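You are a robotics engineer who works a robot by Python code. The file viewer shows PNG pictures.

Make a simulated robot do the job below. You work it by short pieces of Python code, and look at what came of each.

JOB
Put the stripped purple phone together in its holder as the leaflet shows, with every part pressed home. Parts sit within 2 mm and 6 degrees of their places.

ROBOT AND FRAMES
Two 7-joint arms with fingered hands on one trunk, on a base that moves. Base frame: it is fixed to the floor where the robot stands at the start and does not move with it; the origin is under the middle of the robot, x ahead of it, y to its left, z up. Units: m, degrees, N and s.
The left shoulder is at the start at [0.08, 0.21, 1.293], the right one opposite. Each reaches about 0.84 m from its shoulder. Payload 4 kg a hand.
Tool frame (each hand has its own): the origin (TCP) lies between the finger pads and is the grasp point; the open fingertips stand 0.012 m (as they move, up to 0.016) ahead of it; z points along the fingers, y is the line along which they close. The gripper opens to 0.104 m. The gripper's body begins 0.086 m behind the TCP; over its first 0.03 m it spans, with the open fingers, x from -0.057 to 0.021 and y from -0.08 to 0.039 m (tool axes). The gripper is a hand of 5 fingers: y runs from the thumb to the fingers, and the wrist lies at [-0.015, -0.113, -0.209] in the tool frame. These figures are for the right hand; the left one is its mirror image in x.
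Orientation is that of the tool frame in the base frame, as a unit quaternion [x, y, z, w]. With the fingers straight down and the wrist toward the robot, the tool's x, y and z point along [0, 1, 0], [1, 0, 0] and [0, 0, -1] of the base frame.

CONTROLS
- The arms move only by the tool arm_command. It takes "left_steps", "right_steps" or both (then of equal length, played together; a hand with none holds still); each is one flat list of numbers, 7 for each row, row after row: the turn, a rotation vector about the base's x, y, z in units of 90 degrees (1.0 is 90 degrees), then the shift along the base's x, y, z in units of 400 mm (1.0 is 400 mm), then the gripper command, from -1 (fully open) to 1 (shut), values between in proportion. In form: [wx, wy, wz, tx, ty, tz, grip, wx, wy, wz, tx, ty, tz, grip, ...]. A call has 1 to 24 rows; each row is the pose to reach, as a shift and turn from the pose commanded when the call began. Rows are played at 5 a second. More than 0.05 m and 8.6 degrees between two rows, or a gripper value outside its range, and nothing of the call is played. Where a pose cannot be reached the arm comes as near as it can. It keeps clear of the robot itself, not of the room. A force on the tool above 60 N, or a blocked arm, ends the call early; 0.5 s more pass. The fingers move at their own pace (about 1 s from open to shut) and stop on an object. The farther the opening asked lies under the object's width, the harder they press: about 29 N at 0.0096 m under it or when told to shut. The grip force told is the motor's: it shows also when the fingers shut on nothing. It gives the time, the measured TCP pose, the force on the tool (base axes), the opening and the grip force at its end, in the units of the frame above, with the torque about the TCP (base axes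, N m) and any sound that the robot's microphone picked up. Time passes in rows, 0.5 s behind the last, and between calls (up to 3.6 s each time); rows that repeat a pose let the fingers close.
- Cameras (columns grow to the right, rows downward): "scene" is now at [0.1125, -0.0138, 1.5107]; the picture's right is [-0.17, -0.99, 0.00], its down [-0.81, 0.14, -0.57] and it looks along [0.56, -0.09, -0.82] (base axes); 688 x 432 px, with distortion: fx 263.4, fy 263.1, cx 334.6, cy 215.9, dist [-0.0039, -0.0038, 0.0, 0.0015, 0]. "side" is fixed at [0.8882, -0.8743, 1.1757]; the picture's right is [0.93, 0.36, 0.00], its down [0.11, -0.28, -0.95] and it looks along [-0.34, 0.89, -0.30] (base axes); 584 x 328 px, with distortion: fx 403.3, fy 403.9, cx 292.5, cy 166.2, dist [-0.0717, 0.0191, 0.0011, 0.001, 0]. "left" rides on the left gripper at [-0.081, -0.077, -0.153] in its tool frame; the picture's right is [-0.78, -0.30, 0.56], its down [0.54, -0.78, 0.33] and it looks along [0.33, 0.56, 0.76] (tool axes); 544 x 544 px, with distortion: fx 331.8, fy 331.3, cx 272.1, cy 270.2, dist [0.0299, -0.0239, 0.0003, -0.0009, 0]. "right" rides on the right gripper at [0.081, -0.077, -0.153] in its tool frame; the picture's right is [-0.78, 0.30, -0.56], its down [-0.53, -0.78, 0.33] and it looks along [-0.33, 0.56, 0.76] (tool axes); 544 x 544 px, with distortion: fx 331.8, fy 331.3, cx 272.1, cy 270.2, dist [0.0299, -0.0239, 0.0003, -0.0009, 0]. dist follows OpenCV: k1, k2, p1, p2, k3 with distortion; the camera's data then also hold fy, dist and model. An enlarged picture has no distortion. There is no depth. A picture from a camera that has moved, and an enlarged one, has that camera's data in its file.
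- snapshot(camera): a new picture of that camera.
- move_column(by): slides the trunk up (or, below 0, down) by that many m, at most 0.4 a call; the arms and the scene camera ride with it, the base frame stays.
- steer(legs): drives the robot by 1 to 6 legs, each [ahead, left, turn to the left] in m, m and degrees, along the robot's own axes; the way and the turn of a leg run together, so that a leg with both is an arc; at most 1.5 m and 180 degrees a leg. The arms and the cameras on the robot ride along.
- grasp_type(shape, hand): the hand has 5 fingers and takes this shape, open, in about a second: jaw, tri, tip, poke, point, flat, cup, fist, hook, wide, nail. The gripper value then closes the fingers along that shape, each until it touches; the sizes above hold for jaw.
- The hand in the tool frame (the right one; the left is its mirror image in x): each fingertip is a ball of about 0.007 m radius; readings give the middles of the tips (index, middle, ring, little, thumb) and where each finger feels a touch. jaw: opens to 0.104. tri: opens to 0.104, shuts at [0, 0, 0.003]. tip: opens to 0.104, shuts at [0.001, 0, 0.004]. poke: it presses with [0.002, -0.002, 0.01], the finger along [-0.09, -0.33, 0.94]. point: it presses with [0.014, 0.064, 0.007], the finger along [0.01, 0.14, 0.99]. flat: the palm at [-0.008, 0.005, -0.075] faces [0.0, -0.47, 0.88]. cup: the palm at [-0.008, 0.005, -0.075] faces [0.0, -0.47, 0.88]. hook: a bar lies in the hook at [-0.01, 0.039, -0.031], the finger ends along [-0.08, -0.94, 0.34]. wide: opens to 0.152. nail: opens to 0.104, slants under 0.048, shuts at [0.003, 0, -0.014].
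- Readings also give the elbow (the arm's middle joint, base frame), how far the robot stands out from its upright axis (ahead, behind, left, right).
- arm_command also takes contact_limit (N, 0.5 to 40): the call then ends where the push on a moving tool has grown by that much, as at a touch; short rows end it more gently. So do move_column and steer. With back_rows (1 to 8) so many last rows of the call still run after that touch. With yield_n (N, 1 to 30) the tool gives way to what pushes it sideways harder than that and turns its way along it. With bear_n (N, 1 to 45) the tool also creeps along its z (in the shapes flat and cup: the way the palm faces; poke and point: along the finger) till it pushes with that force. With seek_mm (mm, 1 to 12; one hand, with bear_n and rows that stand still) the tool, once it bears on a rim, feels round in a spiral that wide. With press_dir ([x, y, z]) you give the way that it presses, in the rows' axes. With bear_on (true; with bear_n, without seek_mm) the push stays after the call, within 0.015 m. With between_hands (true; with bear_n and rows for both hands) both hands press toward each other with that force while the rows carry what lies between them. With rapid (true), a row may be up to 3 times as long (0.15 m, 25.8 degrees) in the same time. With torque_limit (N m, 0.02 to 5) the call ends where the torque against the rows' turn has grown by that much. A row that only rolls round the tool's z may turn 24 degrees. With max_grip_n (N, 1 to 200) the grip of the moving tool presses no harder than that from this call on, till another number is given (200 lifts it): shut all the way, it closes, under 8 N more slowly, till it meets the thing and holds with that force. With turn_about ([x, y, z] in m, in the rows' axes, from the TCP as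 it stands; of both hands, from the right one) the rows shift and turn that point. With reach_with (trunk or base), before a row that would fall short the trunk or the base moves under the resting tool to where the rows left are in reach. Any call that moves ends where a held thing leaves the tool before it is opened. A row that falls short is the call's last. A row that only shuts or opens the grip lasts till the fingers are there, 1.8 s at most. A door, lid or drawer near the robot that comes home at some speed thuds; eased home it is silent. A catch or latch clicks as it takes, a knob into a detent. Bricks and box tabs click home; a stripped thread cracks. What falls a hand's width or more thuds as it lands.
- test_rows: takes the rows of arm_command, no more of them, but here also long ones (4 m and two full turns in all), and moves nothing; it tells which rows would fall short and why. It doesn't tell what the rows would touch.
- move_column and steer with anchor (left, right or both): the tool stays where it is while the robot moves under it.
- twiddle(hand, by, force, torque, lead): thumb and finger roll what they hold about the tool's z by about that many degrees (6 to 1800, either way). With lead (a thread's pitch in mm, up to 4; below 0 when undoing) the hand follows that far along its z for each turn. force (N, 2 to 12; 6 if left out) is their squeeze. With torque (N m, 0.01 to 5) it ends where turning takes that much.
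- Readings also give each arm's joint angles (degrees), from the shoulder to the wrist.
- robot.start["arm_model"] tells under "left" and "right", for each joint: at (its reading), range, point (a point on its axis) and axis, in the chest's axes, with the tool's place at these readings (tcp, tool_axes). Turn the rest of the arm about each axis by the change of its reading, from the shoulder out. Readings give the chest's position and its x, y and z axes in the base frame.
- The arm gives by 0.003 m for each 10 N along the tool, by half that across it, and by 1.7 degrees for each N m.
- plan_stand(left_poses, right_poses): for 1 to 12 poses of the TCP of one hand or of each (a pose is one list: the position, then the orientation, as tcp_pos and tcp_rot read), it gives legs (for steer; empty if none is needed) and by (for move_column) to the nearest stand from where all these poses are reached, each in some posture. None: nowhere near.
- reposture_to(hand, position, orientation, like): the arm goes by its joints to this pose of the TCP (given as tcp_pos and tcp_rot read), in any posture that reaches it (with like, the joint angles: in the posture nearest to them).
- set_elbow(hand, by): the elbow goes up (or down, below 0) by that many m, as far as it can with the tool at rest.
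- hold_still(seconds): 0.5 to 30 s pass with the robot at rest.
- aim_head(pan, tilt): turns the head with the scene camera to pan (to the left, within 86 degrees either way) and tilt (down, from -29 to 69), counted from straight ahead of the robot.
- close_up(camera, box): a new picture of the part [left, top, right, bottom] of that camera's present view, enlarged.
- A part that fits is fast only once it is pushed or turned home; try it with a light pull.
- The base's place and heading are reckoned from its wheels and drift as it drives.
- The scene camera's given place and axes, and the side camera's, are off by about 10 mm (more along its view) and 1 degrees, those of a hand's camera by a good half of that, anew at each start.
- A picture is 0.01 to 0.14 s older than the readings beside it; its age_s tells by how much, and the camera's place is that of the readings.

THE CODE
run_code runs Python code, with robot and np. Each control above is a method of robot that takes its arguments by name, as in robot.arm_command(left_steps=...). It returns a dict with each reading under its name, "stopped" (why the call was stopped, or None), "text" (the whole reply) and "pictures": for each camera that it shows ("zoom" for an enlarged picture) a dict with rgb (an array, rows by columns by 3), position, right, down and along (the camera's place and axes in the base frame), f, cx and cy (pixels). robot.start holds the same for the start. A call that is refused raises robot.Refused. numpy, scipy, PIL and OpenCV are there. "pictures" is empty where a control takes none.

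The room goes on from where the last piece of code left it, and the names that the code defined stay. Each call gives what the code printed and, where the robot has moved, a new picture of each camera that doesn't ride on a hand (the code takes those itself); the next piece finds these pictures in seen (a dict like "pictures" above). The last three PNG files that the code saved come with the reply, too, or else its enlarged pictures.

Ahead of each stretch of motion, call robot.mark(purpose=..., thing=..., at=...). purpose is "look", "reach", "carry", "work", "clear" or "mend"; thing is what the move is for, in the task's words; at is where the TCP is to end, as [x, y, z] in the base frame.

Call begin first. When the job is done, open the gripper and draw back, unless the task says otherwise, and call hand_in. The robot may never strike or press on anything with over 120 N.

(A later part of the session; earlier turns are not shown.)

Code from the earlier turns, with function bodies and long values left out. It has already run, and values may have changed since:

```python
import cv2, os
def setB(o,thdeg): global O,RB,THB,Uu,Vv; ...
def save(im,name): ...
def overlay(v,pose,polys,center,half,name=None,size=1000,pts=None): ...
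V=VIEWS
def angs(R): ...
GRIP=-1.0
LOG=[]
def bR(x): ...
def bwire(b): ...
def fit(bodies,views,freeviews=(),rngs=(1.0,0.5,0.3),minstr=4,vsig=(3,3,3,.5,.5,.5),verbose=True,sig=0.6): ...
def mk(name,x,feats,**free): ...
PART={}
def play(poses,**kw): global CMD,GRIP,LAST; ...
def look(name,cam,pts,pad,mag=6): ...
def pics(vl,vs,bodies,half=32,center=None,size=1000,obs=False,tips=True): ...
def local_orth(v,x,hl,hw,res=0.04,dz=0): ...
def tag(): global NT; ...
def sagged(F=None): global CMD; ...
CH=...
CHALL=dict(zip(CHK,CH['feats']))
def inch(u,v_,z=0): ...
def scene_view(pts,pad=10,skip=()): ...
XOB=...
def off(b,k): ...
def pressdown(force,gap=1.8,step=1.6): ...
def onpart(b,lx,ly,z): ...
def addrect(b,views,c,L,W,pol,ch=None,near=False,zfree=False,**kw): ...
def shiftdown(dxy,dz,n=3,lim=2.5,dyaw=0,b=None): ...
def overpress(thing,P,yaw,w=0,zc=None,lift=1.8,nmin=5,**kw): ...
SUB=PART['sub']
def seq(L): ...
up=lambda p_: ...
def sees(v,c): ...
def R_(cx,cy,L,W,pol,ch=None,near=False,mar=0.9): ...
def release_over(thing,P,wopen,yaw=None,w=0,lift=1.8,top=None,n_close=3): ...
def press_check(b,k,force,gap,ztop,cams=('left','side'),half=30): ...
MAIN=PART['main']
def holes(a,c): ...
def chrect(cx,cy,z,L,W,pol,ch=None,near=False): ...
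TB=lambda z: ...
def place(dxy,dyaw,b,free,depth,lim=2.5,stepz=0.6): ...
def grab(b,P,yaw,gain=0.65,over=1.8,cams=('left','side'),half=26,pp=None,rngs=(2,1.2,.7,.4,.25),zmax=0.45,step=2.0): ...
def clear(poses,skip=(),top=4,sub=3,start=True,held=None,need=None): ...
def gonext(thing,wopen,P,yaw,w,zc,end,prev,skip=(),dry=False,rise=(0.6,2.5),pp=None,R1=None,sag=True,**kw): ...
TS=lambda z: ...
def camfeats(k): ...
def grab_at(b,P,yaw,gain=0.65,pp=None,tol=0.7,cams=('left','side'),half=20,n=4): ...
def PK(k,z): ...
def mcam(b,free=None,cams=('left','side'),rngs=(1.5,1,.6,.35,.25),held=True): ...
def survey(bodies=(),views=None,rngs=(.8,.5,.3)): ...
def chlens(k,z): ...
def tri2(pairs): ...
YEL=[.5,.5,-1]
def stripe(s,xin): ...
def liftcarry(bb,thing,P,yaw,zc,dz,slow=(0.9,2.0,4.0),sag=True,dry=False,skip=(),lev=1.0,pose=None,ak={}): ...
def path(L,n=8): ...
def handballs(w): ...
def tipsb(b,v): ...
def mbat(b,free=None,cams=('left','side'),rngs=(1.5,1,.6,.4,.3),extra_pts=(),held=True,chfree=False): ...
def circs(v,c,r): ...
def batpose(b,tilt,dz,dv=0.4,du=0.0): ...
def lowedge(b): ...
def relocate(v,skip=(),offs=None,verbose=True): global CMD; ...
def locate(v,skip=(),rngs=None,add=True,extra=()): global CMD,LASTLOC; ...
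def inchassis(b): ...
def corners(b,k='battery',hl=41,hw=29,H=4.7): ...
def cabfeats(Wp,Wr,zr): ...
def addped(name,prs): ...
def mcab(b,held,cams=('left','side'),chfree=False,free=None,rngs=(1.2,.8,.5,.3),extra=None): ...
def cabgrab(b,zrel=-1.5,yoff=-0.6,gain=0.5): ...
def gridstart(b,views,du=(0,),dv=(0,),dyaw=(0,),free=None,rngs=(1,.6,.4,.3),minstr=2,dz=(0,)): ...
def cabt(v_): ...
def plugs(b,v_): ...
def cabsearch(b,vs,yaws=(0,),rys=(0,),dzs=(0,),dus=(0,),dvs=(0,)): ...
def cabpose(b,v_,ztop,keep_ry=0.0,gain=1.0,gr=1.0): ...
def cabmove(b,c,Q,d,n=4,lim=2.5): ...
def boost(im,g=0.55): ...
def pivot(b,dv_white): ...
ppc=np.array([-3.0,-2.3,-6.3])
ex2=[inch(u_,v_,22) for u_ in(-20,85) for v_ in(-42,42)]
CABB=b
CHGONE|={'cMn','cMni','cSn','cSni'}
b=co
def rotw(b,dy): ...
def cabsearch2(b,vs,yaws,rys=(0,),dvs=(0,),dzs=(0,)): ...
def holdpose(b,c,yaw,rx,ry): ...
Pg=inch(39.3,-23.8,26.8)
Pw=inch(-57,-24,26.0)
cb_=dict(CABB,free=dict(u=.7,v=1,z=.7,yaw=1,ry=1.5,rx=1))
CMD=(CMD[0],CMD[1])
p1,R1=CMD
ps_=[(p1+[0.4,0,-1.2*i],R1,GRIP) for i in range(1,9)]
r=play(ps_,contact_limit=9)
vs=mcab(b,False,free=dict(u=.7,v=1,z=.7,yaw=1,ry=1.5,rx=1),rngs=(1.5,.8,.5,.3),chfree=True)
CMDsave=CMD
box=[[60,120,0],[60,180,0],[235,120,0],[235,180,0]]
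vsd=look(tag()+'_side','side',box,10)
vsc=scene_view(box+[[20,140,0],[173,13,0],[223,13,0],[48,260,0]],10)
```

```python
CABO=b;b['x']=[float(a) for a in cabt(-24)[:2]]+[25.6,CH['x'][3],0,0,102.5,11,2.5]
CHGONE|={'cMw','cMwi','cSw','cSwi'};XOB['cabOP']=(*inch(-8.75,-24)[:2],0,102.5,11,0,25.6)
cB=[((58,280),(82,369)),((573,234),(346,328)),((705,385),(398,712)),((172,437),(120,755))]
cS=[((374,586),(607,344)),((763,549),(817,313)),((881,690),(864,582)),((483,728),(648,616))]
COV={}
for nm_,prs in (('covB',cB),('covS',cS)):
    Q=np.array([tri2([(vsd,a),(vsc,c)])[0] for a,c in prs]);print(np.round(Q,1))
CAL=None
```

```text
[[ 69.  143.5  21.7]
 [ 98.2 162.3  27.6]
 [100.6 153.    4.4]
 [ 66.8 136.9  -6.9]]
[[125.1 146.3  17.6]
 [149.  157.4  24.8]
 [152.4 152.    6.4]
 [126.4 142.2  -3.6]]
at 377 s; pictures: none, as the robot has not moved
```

```python
cB=[((58,280),(120,755)),((573,234),(82,369)),((705,385),(346,328)),((172,437),(398,712))]
cS=[((374,586),(648,616)),((763,549),(607,344)),((881,690),(817,313)),((483,728),(864,582))]
for nm_,prs in (('covB',cB),('covS',cS)):
    Q=np.array([tri2([(vsd,a),(vsc,c)])[0] for a,c in prs]);print(np.round(Q,1))
    c=Q.mean(0);e=(Q[3]+Q[2]-Q[0]-Q[1])/2;f_=(Q[1]+Q[2]-Q[0]-Q[3])/2
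    cv_=mk(nm_,[*c,np.degrees(np.arctan2(e[1],e[0])),0,0,np.linalg.norm(e),np.linalg.norm(f_),4.5],[('top',{})],u=1,v=1,z=1,yaw=2,L=1,W=1)
    fit([cv_],[vsd,vsc],rngs=(.8,.5,.3),minstr=2);COV[nm_]=cv_
    W_=cv_['x'][7];L_=cv_['x'][6]
    for s_ in(-1,1): addrect(cv_,[vsd,vsc],[0,s_*W_*0.2,0],L_*0.74,2.0,1,ch=YEL,rngs=(1,.6,.4,.25))
overlay(vsd,vsd['pose'],bwire(COV['covB'])+bwire(COV['covS']),[112,150,10],42,'a.png');overlay(vsc,vsc['pose'],bwire(COV['covB'])+bwire(COV['covS']),[112,150,10],55,'b.png')
print([n for n in os.listdir('.') if n.endswith('.png')][:80])
```

```text
[[ 68.1 125.8  10.8]
 [ 68.3 174.3  11.1]
 [ 97.7 174.3  11.1]
 [ 98.1 125.6  10.9]]
covB     [ 82.78 149.7   11.12  -0.07   0.     0.    29.7   49.58   4.5 ] sd [0.04 0.04 0.03 0.11 0.06 0.07] v195_side:122/0.12 v196_scene:119/0.11
   rect [ 0.1  -9.29  0.  ] [21.96  2.1 ]
   rect [ 0.03 10.3   0.  ] [21.99  2.1 ]
[[126.2 132.8  11. ]
 [126.1 167.3  11.1]
 [149.7 167.3  10.9]
 [149.9 132.8  11. ]]
covS     [138.02 149.57  11.32   0.02   0.     0.    24.04  35.61   4.5 ] sd [0.04 0.04 0.04 0.15 0.06 0.07] v195_side:123/0.15 v196_scene:118/0.17
   rect [-0.17 -6.47  0.  ] [16.16  2.08]
   rect [-0.13  7.51  0.  ] [16.16  2.1 ]
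['t.png', 'a.png', 'c.png', 'left.png', 'b.png', 'right.png']
at 377 s; pictures: a.png, b.png
```

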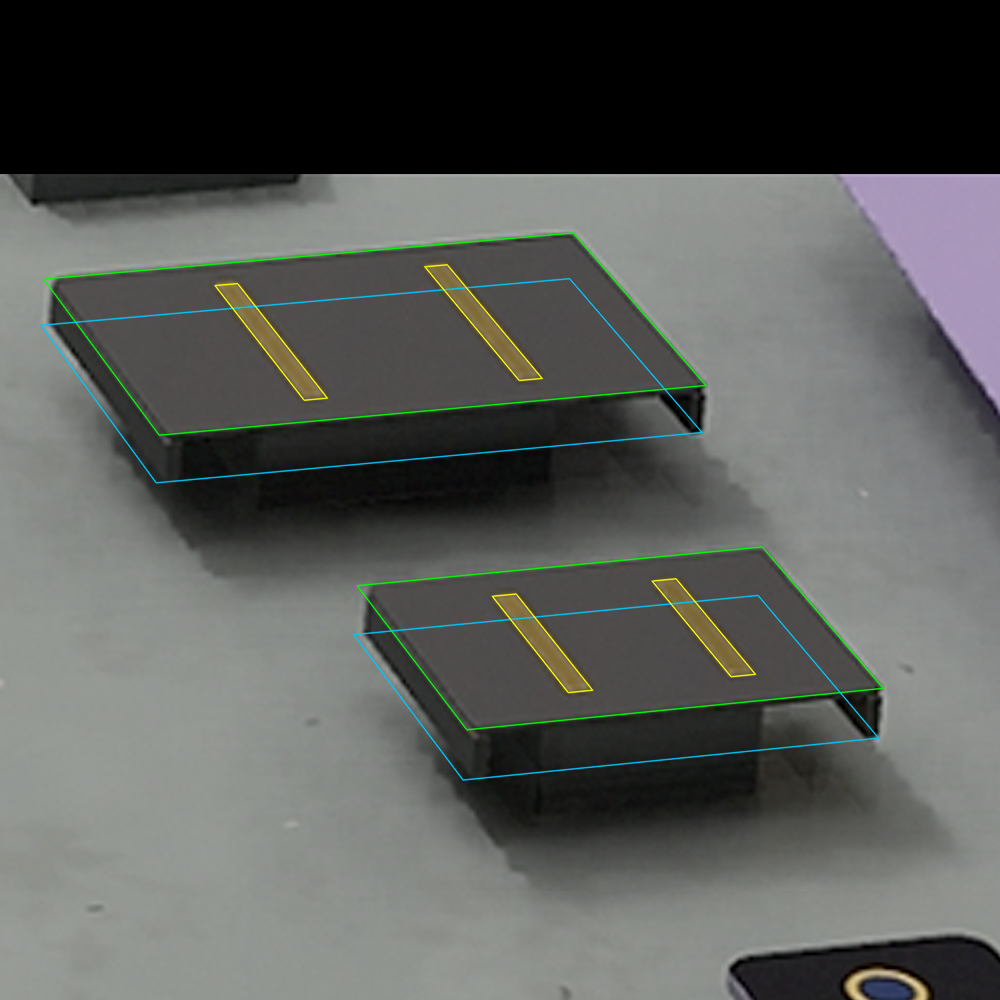

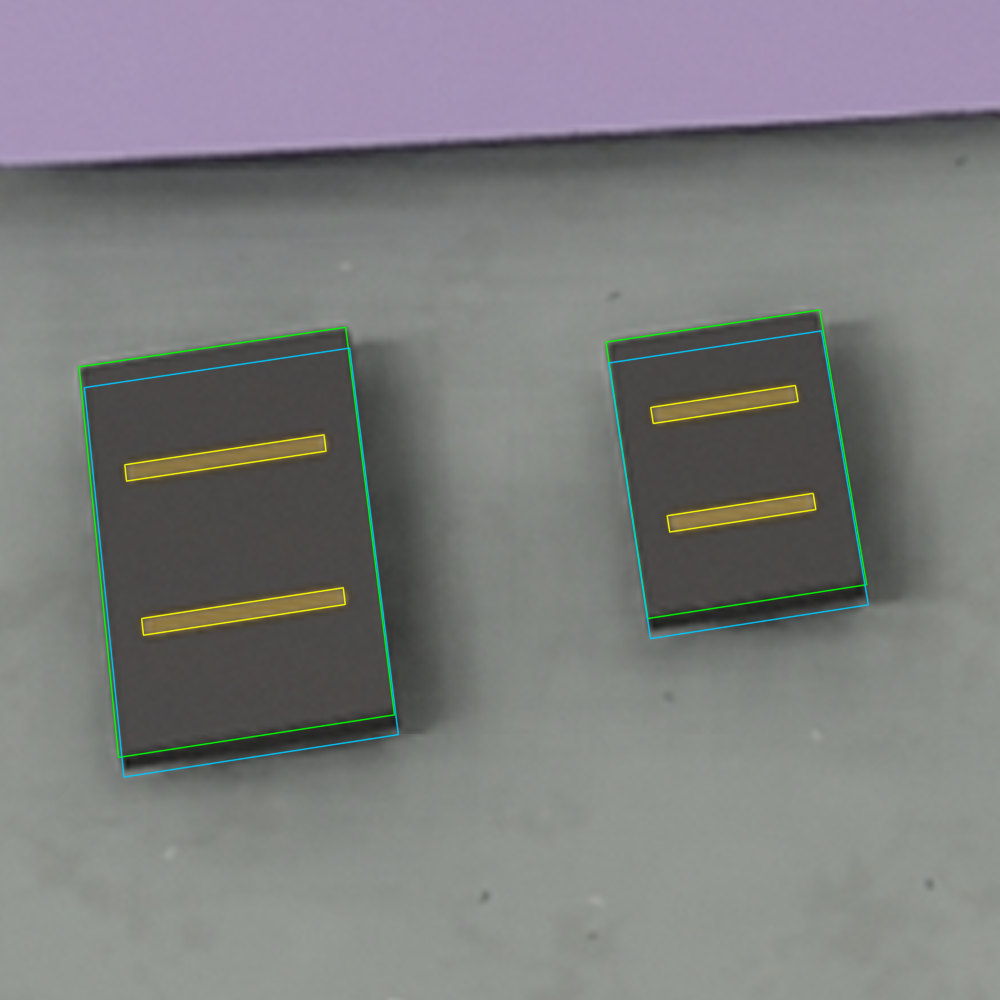

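```python
for nm_,L_,W_ in (('covB',30,49),('covS',24,35)):
    cv_=COV[nm_];cv_['x'][1]+=0.5;cv_['x'][6:9]=[L_-0.2,W_-0.3,4.4]
    cv_['feats']=[('rect',dict(c=np.array([0,s_*W_*0.2,0.]),L=L_-8.,W=2.05,pol=1,ch=YEL,mar=0.5,step=0.7)) for s_ in(-1,1)]+[('rect',dict(c=np.zeros(3),L=L_-0.2,W=W_-0.4,pol=0,sides='t',mar=1.5,step=1.5))]
    cv_['free']=dict(u=1,v=1,z=1,yaw=1);fit([cv_],[vsd,vsc],rngs=(.6,.4,.3),minstr=2)
print('sub',np.round(SUB['x'],2),'main',np.round(MAIN['x'],2));print(CHALL['sub'],CHALL['main'])
z=robot.close_up(camera='scene',box=[232,146,292,184])['pictures']['zoom']['rgb'];save(cv2.resize(z,None,fx=1400/z.shape[1],fy=1400/z.shape[1],interpolation=cv2.INTER_CUBIC),'a.png');print(z.shape)
z=robot.close_up(camera='side',box=[400,130,500,215])['pictures']['zoom']['rgb'];save(cv2.resize(z,None,fx=1400/z.shape[1],fy=1400/z.shape[1],interpolation=cv2.INTER_CUBIC),'b.png');print(z.shape)
print(list(V.keys())[:60])
```

```text
covB     [ 82.94 150.06  11.31   0.13   0.     0.    29.8   48.7    4.4 ] sd [0.1  0.07 0.09 0.15] v195_side:150/0.04 v196_scene:150/0.12
covS     [137.93 150.02  11.4    0.12   0.     0.    23.8   34.7    4.4 ] sd [0.1  0.07 0.09 0.22] v195_side:110/0.06 v196_scene:110/0.12
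sub [-64.59 -16.48  22.38  -0.07   0.     0.    23.91  30.76   1.38] main [ 51.44 -11.08  22.85  -0.07   0.     0.    30.    44.     1.8 ]
('rect', {'L': 24.625667350711346, 'W': 31.664982106425615, 'c': [-65.00032268766002, -16.502975765738064, 0], 'pol': -1, 'mar': 1, 'step': 0.8}) ('rect', {'L': 30.58075712494139, 'W': 44.62648758669843, 'c': [50.95470307026785, -10.944961784531811, 0], 'pol': -1, 'mar': 1, 'step': 0.8})
(433, 688, 3)
(327, 584, 3)
['p_scene', 'p_side', 'p_left', 'p_right', 'a_scene', 'a_left', 'a_side', 'a_left2', 'a_side2', 'b_side', 'b_left', 'c_left', 'c_side', 'd_left', 'd_side', 'e_left', 'e_side', 'f_left', 'f_side', 'g_left', 'g_side', 'h_left', 'h_side', 'i_left', 'i_side', 'j_left', 'j_side', 'k_left', 'k_side', 'l_left', 'l_side', 'm_left', 'm_side', 'n_left', 'n_side', 'n_scene', 'o_left', 'pp_left', 'v1_left', 'v2_left', 'v3_left', 'v3_side', 'v4_left', 'v5_left', 'v5_side', 'v6_side', 'v7_scene', 'v8_side', 'v9_left', 'v10_side', 'v11_side', 'v12_left', 'v13_left', 'v14_left', 'v14_side', 'v15_left', 'v16_left', 'v17_side', 'v18_left', 'v19_left']
at 377 s; pictures: a.png, b.png
```

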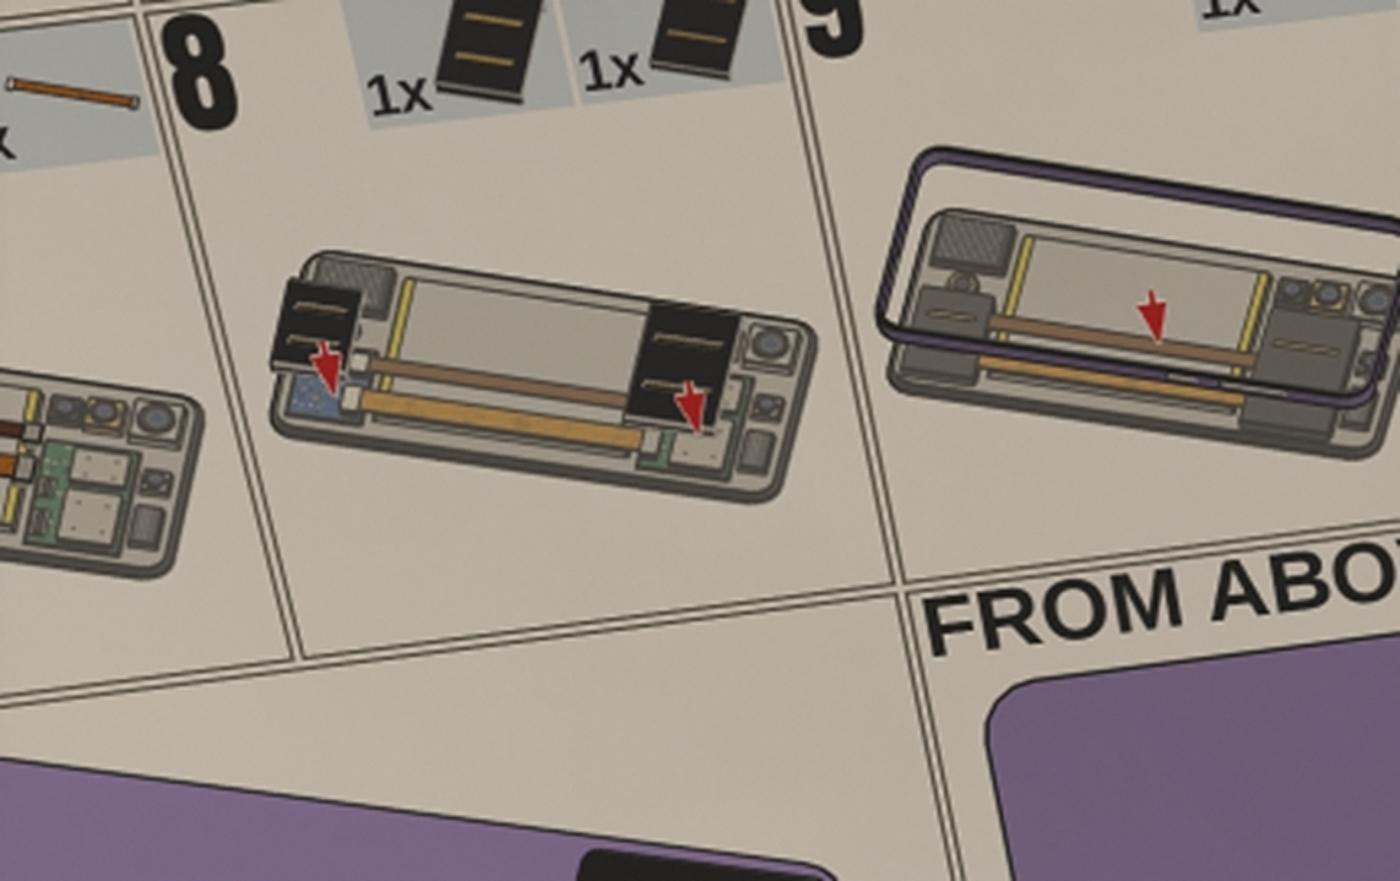

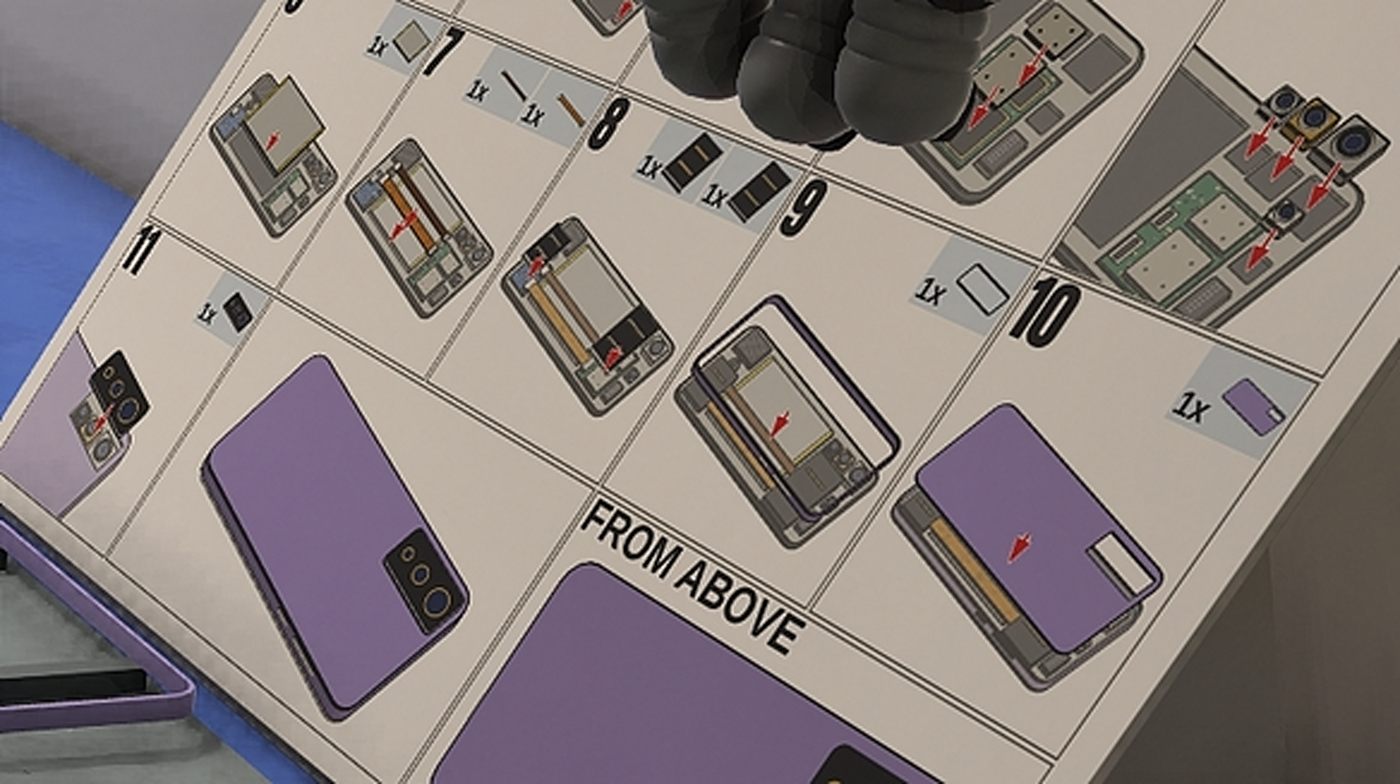

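```python
def zoomavg(cam,box,n=4,W=1500):
    A=[robot.close_up(camera=cam,box=box)['pictures']['zoom'] for i in range(n)];z=np.mean([a['rgb'].astype(float) for a in A],0)
    z=np.clip((z-z.min())/(np.percentile(z,99)-z.min()),0,1)**0.8*255
    return cv2.resize(z.astype(np.uint8),None,fx=W/z.shape[1],fy=W/z.shape[1],interpolation=cv2.INTER_CUBIC),A[0]
L9,_=zoomavg('scene',[268,149,297,168]);save(L9,'a.png');print(L9.shape)
L9s,_=zoomavg('side',[443,160,470,191],W=1400);save(L9s,'b.png');print(L9s.shape)
for k in ('speaker','motor','battery','cam1','cam2','cam3','front','ear'): print(k,CHALL[k])
```

```text
(944, 1500, 3)
(784, 1400, 3)
speaker ('rect', {'L': 24.61764828226988, 'W': 19.65396723292966, 'c': [-64.99324067483566, 22.519303249468624, 0], 'pol': -1, 'mar': 1, 'step': 0.8})
motor ('circ', {'D': 10.53, 'c': [-65, 6, 0], 'pol': -1})
battery ('rect', {'L': 82.61151137748762, 'W': 58.67515642669287, 'c': [-8.503443844739307, 0.02079344658638557, 0], 'pol': -1, 'mar': 1, 'step': 1.5})
cam1 ('rect', {'L': 16.574225389011993, 'W': 16.641426372426196, 'c': [69.4450165165458, 23.067087314371445, 0], 'pol': -1, 'mar': 1, 'step': 0.8})
cam2 ('rect', {'L': 12.619641619138834, 'W': 12.668890496093173, 'c': [52.9860817869618, 23.051186664496065, 0], 'pol': -1, 'mar': 1, 'step': 0.8})
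cam3 ('rect', {'L': 10.615541877040853, 'W': 10.645935865520865, 'c': [40.47503171698786, 23.043411903954322, 0], 'pol': -1, 'mar': 1, 'step': 0.8})
front ('rect', {'L': 9.569109613626543, 'W': 9.605248319417267, 'c': [72.7555540524119, -0.9540783562162181, 0], 'pol': -1, 'mar': 1, 'step': 0.8})
ear ('rect', {'L': 9.557068025589546, 'W': 16.581042026351227, 'c': [72.75112752618399, -19.959355914093173, 0], 'pol': -1, 'mar': 1, 'step': 0.8})
at 377 s; pictures: a.png, b.png
```

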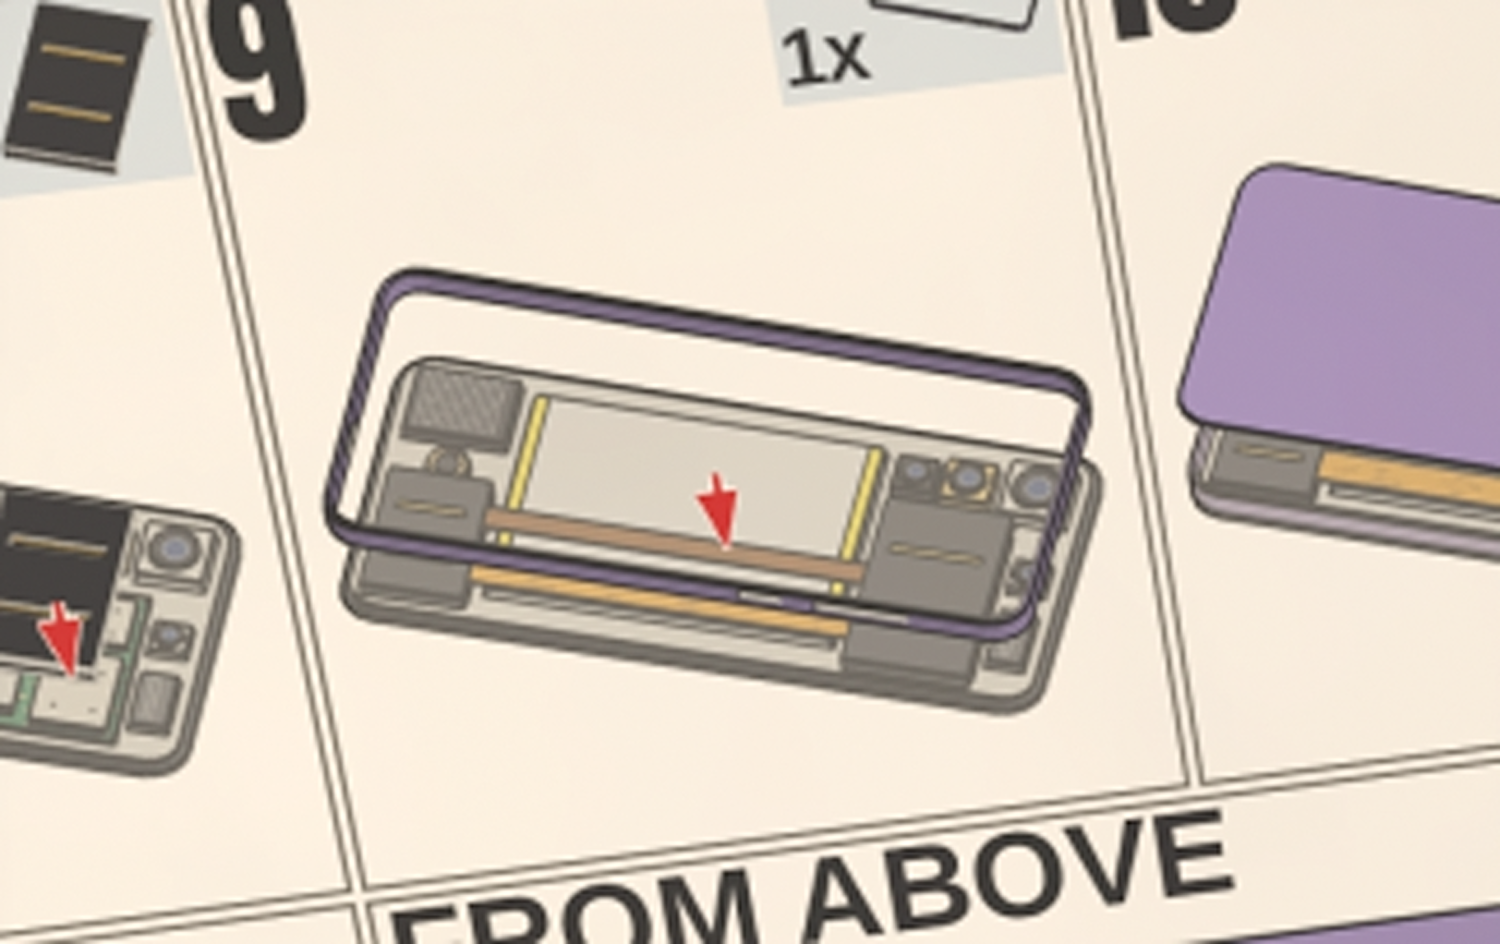

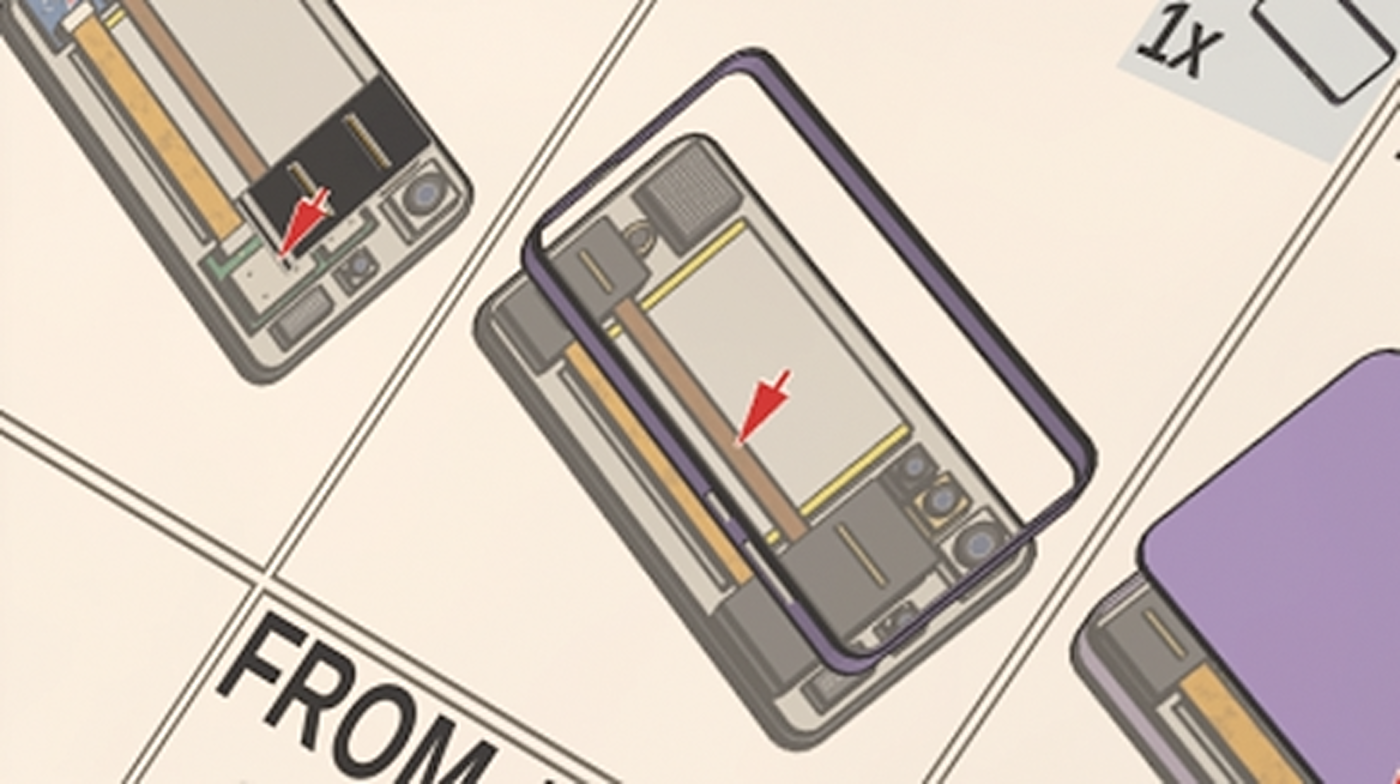

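```python
def leaffit(P3,px,Cz):
    P3=np.array(P3,float);px=np.array(px,float)-np.outer(P3[:,2]-26.3,Cz)
    A=np.c_[P3[:,:2],np.ones(len(P3))];M_=np.linalg.lstsq(A,px,rcond=None)[0];print('res',np.round(np.abs(A@M_-px).max(0),1));return M_
P3=[(40.5,23,26.2),(53,23,26.8),(69.5,23,26.8),(-65,6,24),(-48,29,25),(31,29,25),(-77,32,25),(-53,32,25),(-53,13,25),(-77,13,25),(36,-9,25.3),(-53,-9,25.3),(36,-24,25.3),(-53,-24,25.3)]
px=[(915,471),(969,478),(1037,488),(449,462),(542,399),(877,451),(418,365),(522,381),(505,442),(402,427),(863,572),(487,517),(847,626),(472,571)]
M_=leaffit(P3,px,[-0.35,-2.5]);print(M_)
def rect_img(im,M_,sc=8):
    us=np.arange(-90,90,1/sc);vs_=np.arange(45,-45,-1/sc);G=np.stack(list(np.meshgrid(us,vs_))+[np.ones((len(vs_),len(us)))],-1)@M_
    out=cv2.remap(im,G[...,0].astype(np.float32),G[...,1].astype(np.float32),cv2.INTER_CUBIC)
    def R4(c,L,W,col): cv2.rectangle(out,(int(round((c[0]-L/2+90)*sc)),int(round((45-c[1]-W/2)*sc))),(int(round((c[0]+L/2+90)*sc)),int(round((45-c[1]+W/2)*sc))),col,1)
    for c,L,W in (((-65,-16.5),24,35),((51,-11),30,49)):
        R4(c,L,W,(0,255,0))
        for s_ in(-1,1): R4((c[0],c[1]+s_*W*.2),L-8,2,(255,0,0))
    return out
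save(rect_img(L9,M_),'a.png')
px2=[(913,467),(943,499),(981,544),(639,238),(746,222),(908,428),(688,145),(738,203),(684,243),(636,186),(795,532),(624,305),(747,577),(574,347)]
M2=leaffit(P3,px2,[1.5,-2.2]);save(rect_img(L9s,M2),'b.png')
```

```text
res [3.3 4.3]
[[  4.2682   0.6642]
 [  0.9345  -3.3117]
 [718.7703 519.8868]]
res [8.1 7.2]
at 377 s; pictures: a.png, b.png
```

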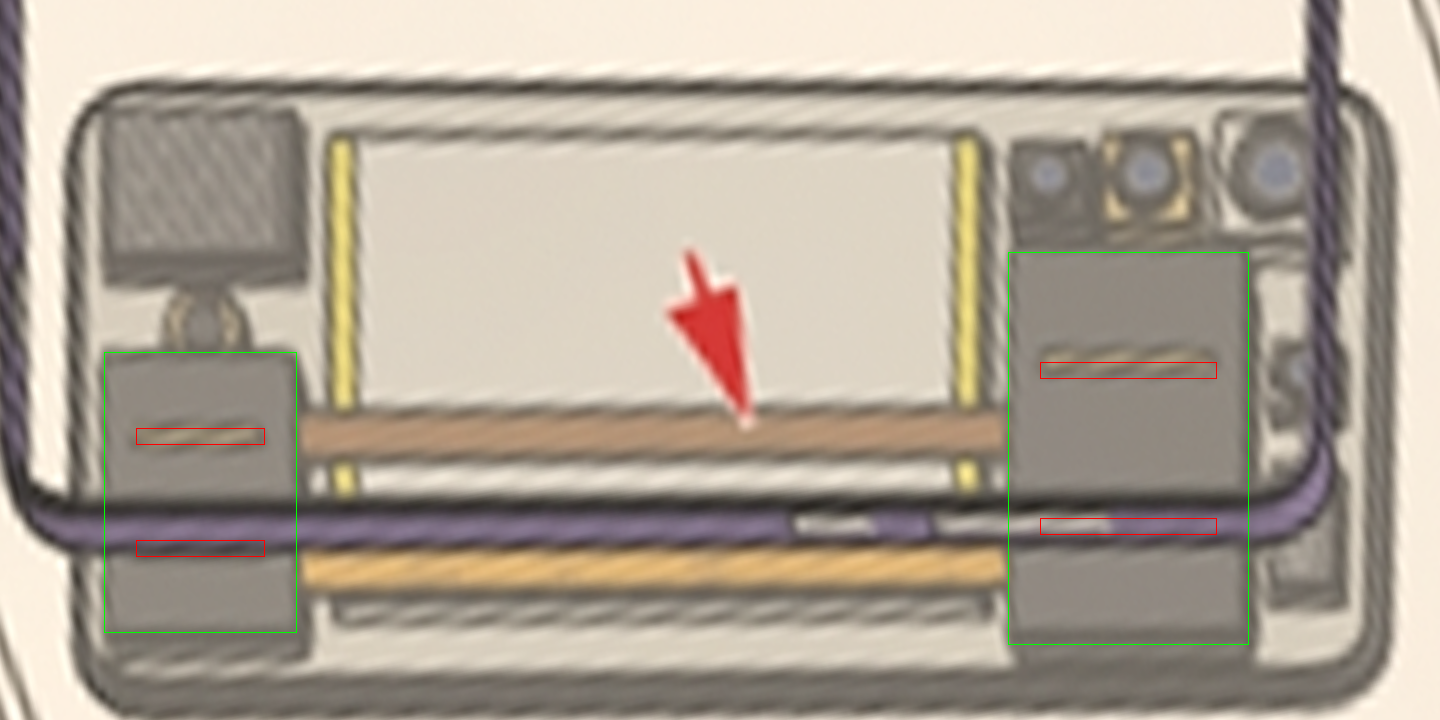

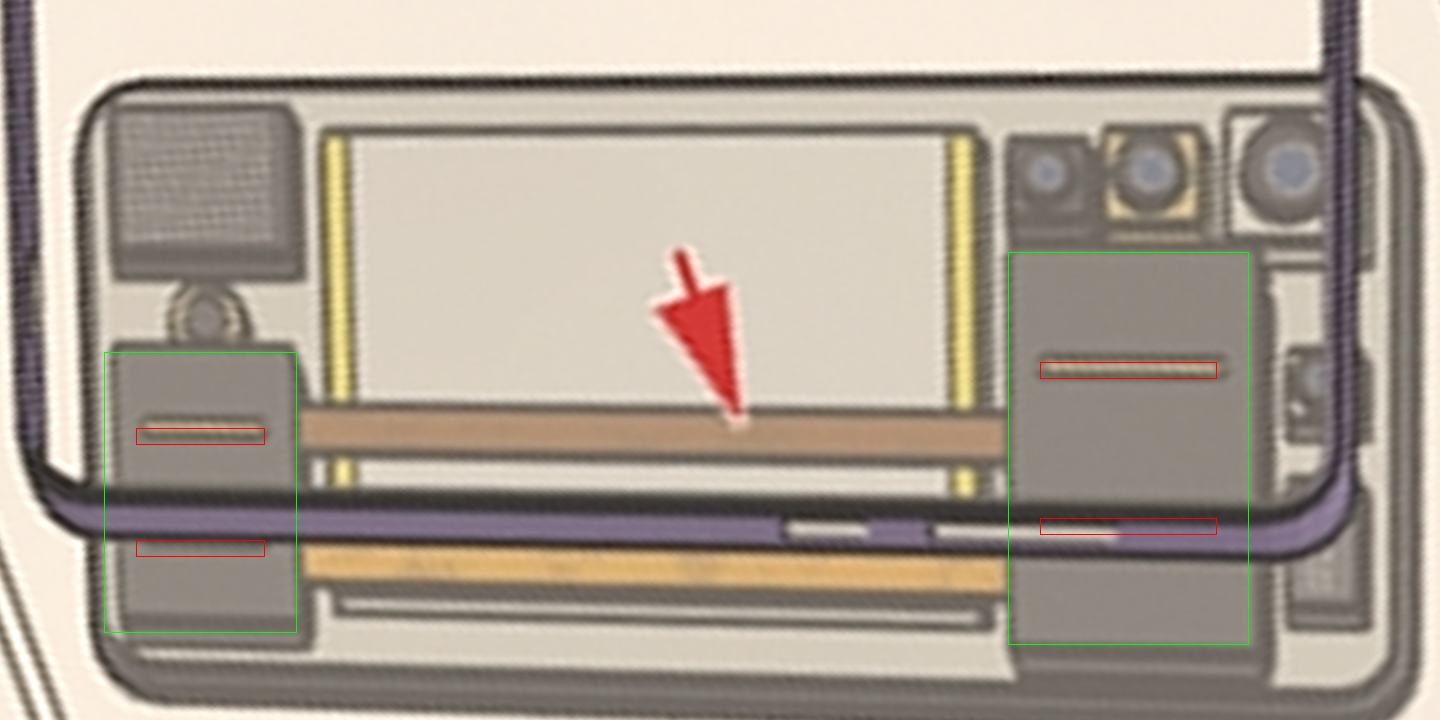

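```python
seenw={}
for pose_,r_,kw_ in LOG:
    w=r_['left_gripper_width']*1000
    if r_.get('left_shape')=='nail' and 22<w<60:
        ft=np.array(r_['left_fingertips'])*1000
        tl=[l for l in r_['text'].split('\n') if l.startswith('left_touch')]
        print('t%.0f w %.1f cmd %.1f gf %.1f'%(r_['time'],w,(1-pose_[2])*52,r_['left_gripper_force']),ft[0],ft[4],np.round(angs(pose_[1]),0),tl[0][11:] if tl else '')
```

```text
Traceback (most recent call last):
  File "code255", line 7, in <module>
    print('t%.0f w %.1f cmd %.1f gf %.1f'%(r_['time'],w,(1-pose_[2])*52,r_['left_gripper_force']),ft[0],ft[4],np.round(angs(pose_[1]),0),tl[0][11:] if tl else '')
                                                           ~~~~~^^^
IndexError: tuple index out of range
at 377 s; pictures: none, as the robot has not moved
```

```python
for pose_,r_,kw_ in LOG:
    w=r_['left_gripper_width']*1000
    if r_.get('left_shape')=='nail' and 22<w<60 and len(pose_)>2:
        ft=np.array(r_['left_fingertips'])*1000
        tl=[l for l in r_['text'].split('\n') if l.startswith('left_touch')]
        print('t%.0f w %.1f cmd %.1f gf %.1f'%(r_['time'],w,(1-pose_[2])*52,r_['left_gripper_force']),ft[0],ft[4],np.round(angs(pose_[1]),0),tl[0][11:] if tl else '')
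```

```text
t37 w 34.9 cmd 34.0 gf 0.0 [ -2.   23.2 -14.6] [ -2.4 -25.3 -15. ] [18. 12.  0.] 
t40 w 34.5 cmd 34.0 gf 0.1 [ -2.   23.2 -14.6] [ -2.4 -25.3 -15. ] [14. 12.  0.]  [[-0.0058, 0.0199, -0.0063], -, -, -, -]
t60 w 30.3 cmd 31.0 gf 0.1 [ -2.9  22.9 -13.8] [ -2.7 -23.8 -14.6] [-87.   0.   0.] 
t62 w 30.7 cmd 31.0 gf 0.1 [ -1.6  22.3 -14.2] [ -2.7 -23.8 -14.6] [-87.  -0.   0.]  [[-0.0057, 0.0186, -0.0069], -, -, -, -]
t63 w 25.6 cmd 0.0 gf 6.5 [ -2.   20.  -12.9] [ -2.3 -20.6 -15.2] [-87.  -0.   0.]  [[0.0007, 0.0151, -0.0079], -, -, -, [0.0012, -0.0159, -0.0076]]
t65 w 25.1 cmd 0.0 gf 6.0 [ -2.9  19.9 -12.9] [ -2.3 -20.6 -15.2] [-87.  -1.  -0.]  [[0.0021, 0.0154, -0.0079], -, -, -, [0.0016, -0.0163, -0.0075]]
t66 w 25.1 cmd 0.0 gf 6.7 [ -2.9  19.9 -12.9] [ -2.3 -20.6 -15.2] [-87.  -1.   0.]  [[0.0016, 0.015, -0.0083], -, -, -, [0.0008, -0.0161, -0.0065]]
t68 w 25.1 cmd 0.0 gf 5.7 [ -2.9  19.9 -12.9] [ -2.3 -20.6 -15.2] [-87.  -1.  -0.]  [[0.0012, 0.0156, -0.0081], -, -, -, [0.0008, -0.0154, -0.0065]]
t69 w 25.4 cmd 0.0 gf 6.2 [ -2.9  19.9 -12.9] [ -2.3 -20.6 -15.2] [-87.  -1.  -0.]  [[0.0011, 0.015, -0.0072], -, -, -, [0.0012, -0.0153, -0.0068]]
t71 w 34.5 cmd 34.0 gf 0.1 [ -2.3  23.9 -14.5] [ -1.1 -25.2 -14.4] [-87.  -0.   0.] 
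t83 w 31.7 cmd 31.0 gf 0.1 [ -2.   22.2 -13.4] [ -1.9 -24.2 -14.2] [-87.   0.   0.] 
t84 w 31.2 cmd 31.0 gf 0.1 [ -2.   22.2 -13.4] [ -1.9 -24.2 -14.2] [-87.   0.   0.] 
t112 w 24.5 cmd 25.0 gf 0.1 [ -1.7  18.6 -14.2] [ -2.4 -20.  -15.1] [-54.   0.   0.] 
t113 w 25.7 cmd 25.0 gf 0.0 [ -2.3  20.2 -14. ] [ -3.1 -20.9 -15.2] [-54.   0.   0.] 
t140 w 33.1 cmd 33.0 gf 0.1 [ -1.3  23.9 -13.8] [ -1.9 -23.4 -14.9] [ 6.  0. -0.] 
t141 w 33.5 cmd 33.0 gf 0.0 [ -2.3  23.9 -13.9] [ -1.9 -23.4 -14.9] [6. 0. 0.]  [[-0.0047, 0.0199, -0.0061], -, -, -, -]
t143 w 25.8 cmd 0.0 gf 4.8 [ -2.4  20.2 -14.3] [ -2.7 -22.1 -15.2] [ 6. -0. -0.]  [[0.0002, 0.0149, -0.0089], -, -, -, [0.0015, -0.0162, -0.0073]]
t145 w 25.8 cmd 0.0 gf 5.3 [ -3.6  20.6 -13.1] [ -1.9 -21.5 -14.9] [ 6. -0. -0.]  [[0.0017, 0.0149, -0.0082], -, -, -, [0.002, -0.0155, -0.0068]]
t148 w 25.7 cmd 0.0 gf 5.3 [ -3.6  20.6 -13.1] [ -1.9 -21.5 -14.9] [ 0. 12.  0.]  [[0.0018, 0.015, -0.008], -, -, -, [0.0008, -0.0163, -0.0065]]
t149 w 25.7 cmd 0.0 gf 4.5 [ -3.6  20.6 -13.1] [ -1.9 -21.5 -14.9] [ 0. 13.  1.]  [[0.0025, 0.0147, -0.0081], -, -, -, [0.0012, -0.0163, -0.0064]]
t150 w 25.7 cmd 0.0 gf 4.9 [ -3.6  20.6 -13.1] [ -1.9 -21.5 -14.9] [ 0. 13.  1.]  [[0.0015, 0.0152, -0.0074], -, -, -, [0.0013, -0.0168, -0.0073]]
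t152 w 31.1 cmd 31.0 gf 0.0 [ -2.2  22.5 -12.8] [ -2.1 -23.6 -16. ] [ 0. 13.  1.] 
t158 w 44.4 cmd 44.5 gf 0.0 [ -0.9  29.2 -13.8] [ -1.3 -30.1 -14.7] [-11.   0.   0.] 
t160 w 44.4 cmd 44.5 gf 0.2 [ -0.9  29.2 -13.8] [ -1.3 -30.1 -14.7] [-10.   0.   0.] 
t161 w 39.1 cmd 0.0 gf 5.0 [ -1.5  25.8 -13.7] [ -1.8 -27.7 -15.6] [-11.   0.  -0.]  [[0.0016, 0.0217, -0.0075], -, -, -, [0.0017, -0.0221, -0.007]]
t165 w 37.6 cmd 0.0 gf 4.7 [ -1.5  25.8 -13.7] [ -1.8 -27.7 -15.6] [1. 0. 0.]  [[0.0039, 0.021, -0.0077], -, -, -, [0.0014, -0.0214, -0.0071]]
t166 w 37.6 cmd 0.0 gf 5.7 [ -1.5  25.8 -13.7] [ -1.8 -27.7 -15.6] [ 1. -0.  0.]  [[0.0033, 0.0222, -0.008], -, -, -, [0.0018, -0.0216, -0.0072]]
t168 w 37.6 cmd 0.0 gf 5.3 [ -1.5  25.8 -13.7] [ -0.8 -27.7 -14.8] [ 1. -0.  0.]  [[0.0021, 0.0214, -0.0078], -, -, -, [0.0016, -0.024, -0.0079]]
t180 w 24.4 cmd 24.5 gf 0.1 [ -1.5  18.7 -13.8] [ -1.5 -20.  -15. ] [-52.   0.   0.] 
t181 w 24.9 cmd 24.5 gf 0.2 [ -2.7  19.3 -14. ] [ -1.5 -20.  -15. ] [-52.   0.   0.]  [[-0.0058, 0.0151, -0.0073], -, -, -, -]
at 377 s; pictures: none, as the robot has not moved
```

```python
for nm_ in ('covB','covS'):
    PART[nm_]=COV[nm_];XOB.pop(nm_,None)
b=PART['covB'];CMD=CMDsave
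PG=onpart(b,-4,0,b['x'][2]);PPW=np.array([-1.6,-0.5,-6.3])
gonext('big black cover',0,PG+[0,0,4.0],0,47.5,zc=33,end=PG-[0,0,1.7],prev='orange flex cable',pp=PPW,rise=(2.5,),dn=0.6,b=0.85,gs=(.15,.8))
pts=[np.array(p_,float) for p_ in ([14,137,6],[32,163,6],[150,130,11],[150,170,11],[44,262,8],[70,40,22])]
vs=mbat(b,free=dict(u=1,v=1,z=.3,yaw=1),held=False,extra_pts=pts,rngs=(1,.6,.4,.3))
print('nails in part',np.round((CMD[0]+CMD[1]@PPW-b['x'][:3])@bR(np.array(b['x'])),2))
pics(vs[0],vs[1],[b],half=45)
```

```text
clear: covB 5.6(idx@10.0), cabBP 8.6(idx@0.0), cabOP 9.0(thumb@0.0), batP 10.6(idx@0.0), subP 11.9(idx@0.0)  n=11
t=379.8 stop: None | tcp [ 78.2  149.35  10.01] ang [ 0.13  0.06 -0.27] F [0.4 0.4 0.8] w 48.3 gf 0.1 idx [ -0.9  31.1 -13.8] th [ -1.5 -31.9 -14.5]
   > left joints allow a turn about the tool's z of: [130.0, -100.0]
    err [ 0.86 -1.2   0.99] [-0.27  0.06  0.13]
   true tcp [ 78.29 150.21  10.  ] [ 0.21  0.28 -0.63]  read-true [-0.09 -0.86  0.  ] [-0.08 -0.22  0.36] score 92/138
covB     [ 82.8  149.98  11.4    0.     0.     0.    29.8   48.7    4.4 ] sd [0.04 0.03 0.05 0.05] v197_left:150/0.29 v197_side:150/0.13
   tips in part: idx [-3.7 31.5 12.1] mid [-13.3  -3.9  46.8] th [ -2.8 -31.5  13.4]
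nails in part [-2.88 -0.19  4.9 ]
at 380 s; pictures: scene, side, a.png, b.png
```

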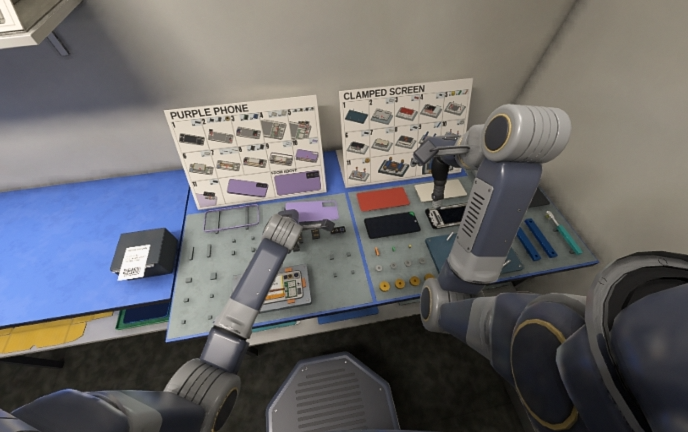

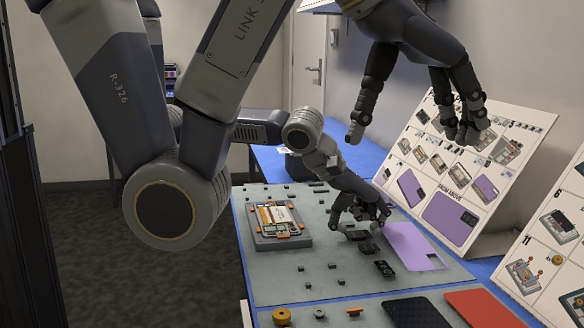

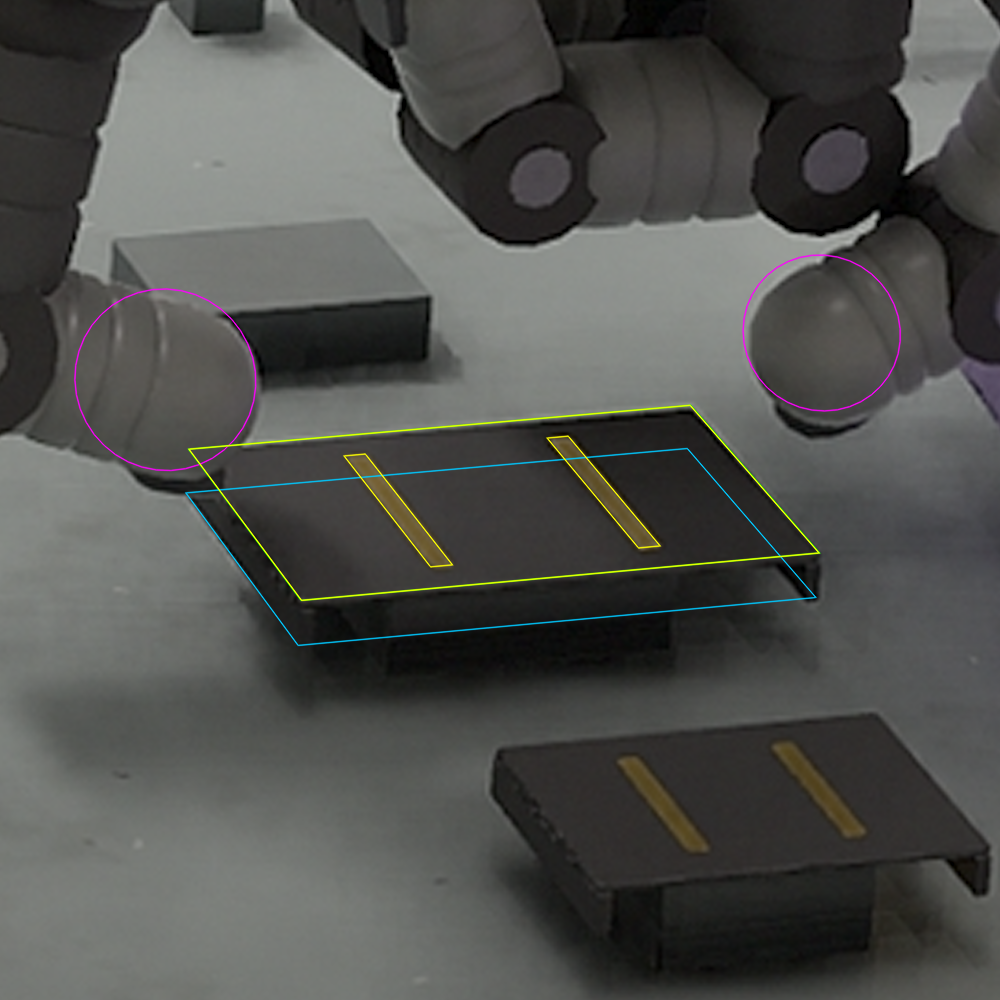

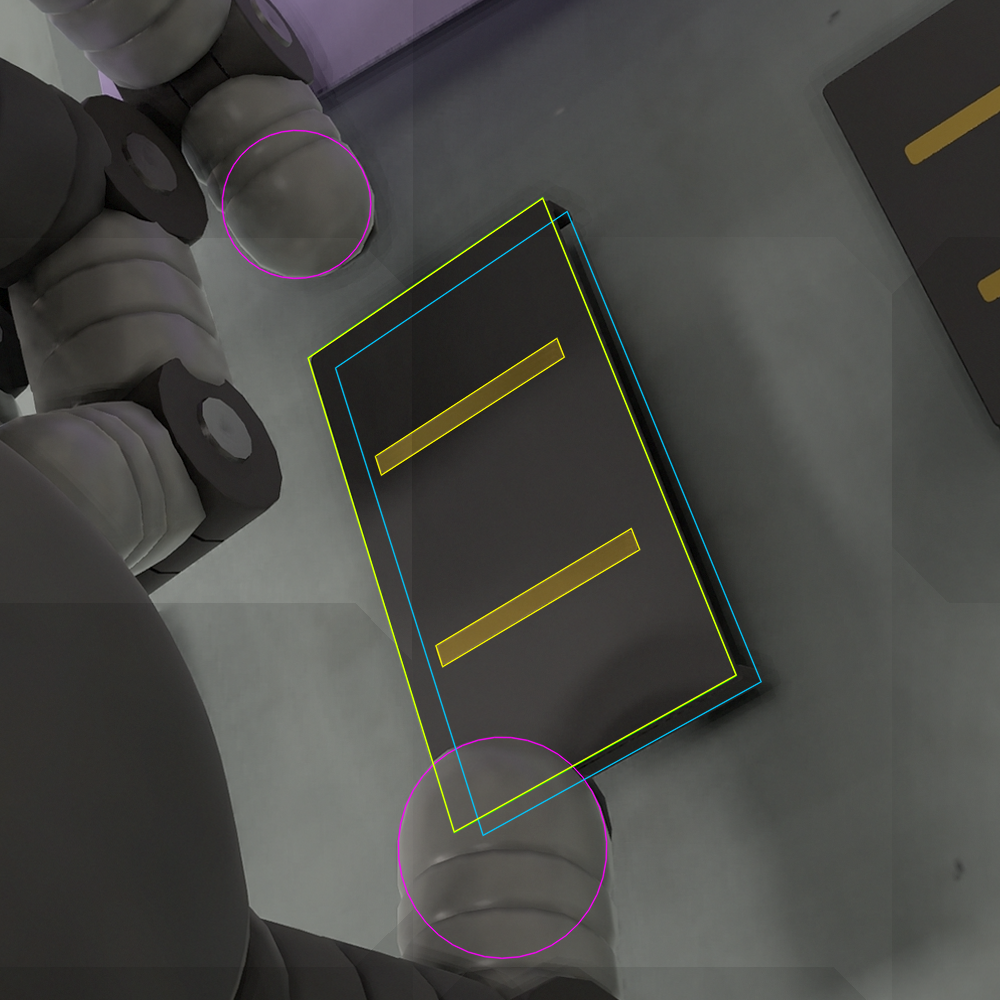

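```python
s_=robot.snapshot(camera='left')['pictures']['left']['rgb'];save(cv2.resize(s_,None,fx=2,fy=2,interpolation=cv2.INTER_CUBIC),'a.png')
x=np.array(b['x'])
save(np.hstack([local_orth(vs[0],x,18,28,res=0.06)]),'b.png')
```

```text
at 380 s; pictures: a.png, b.png
```

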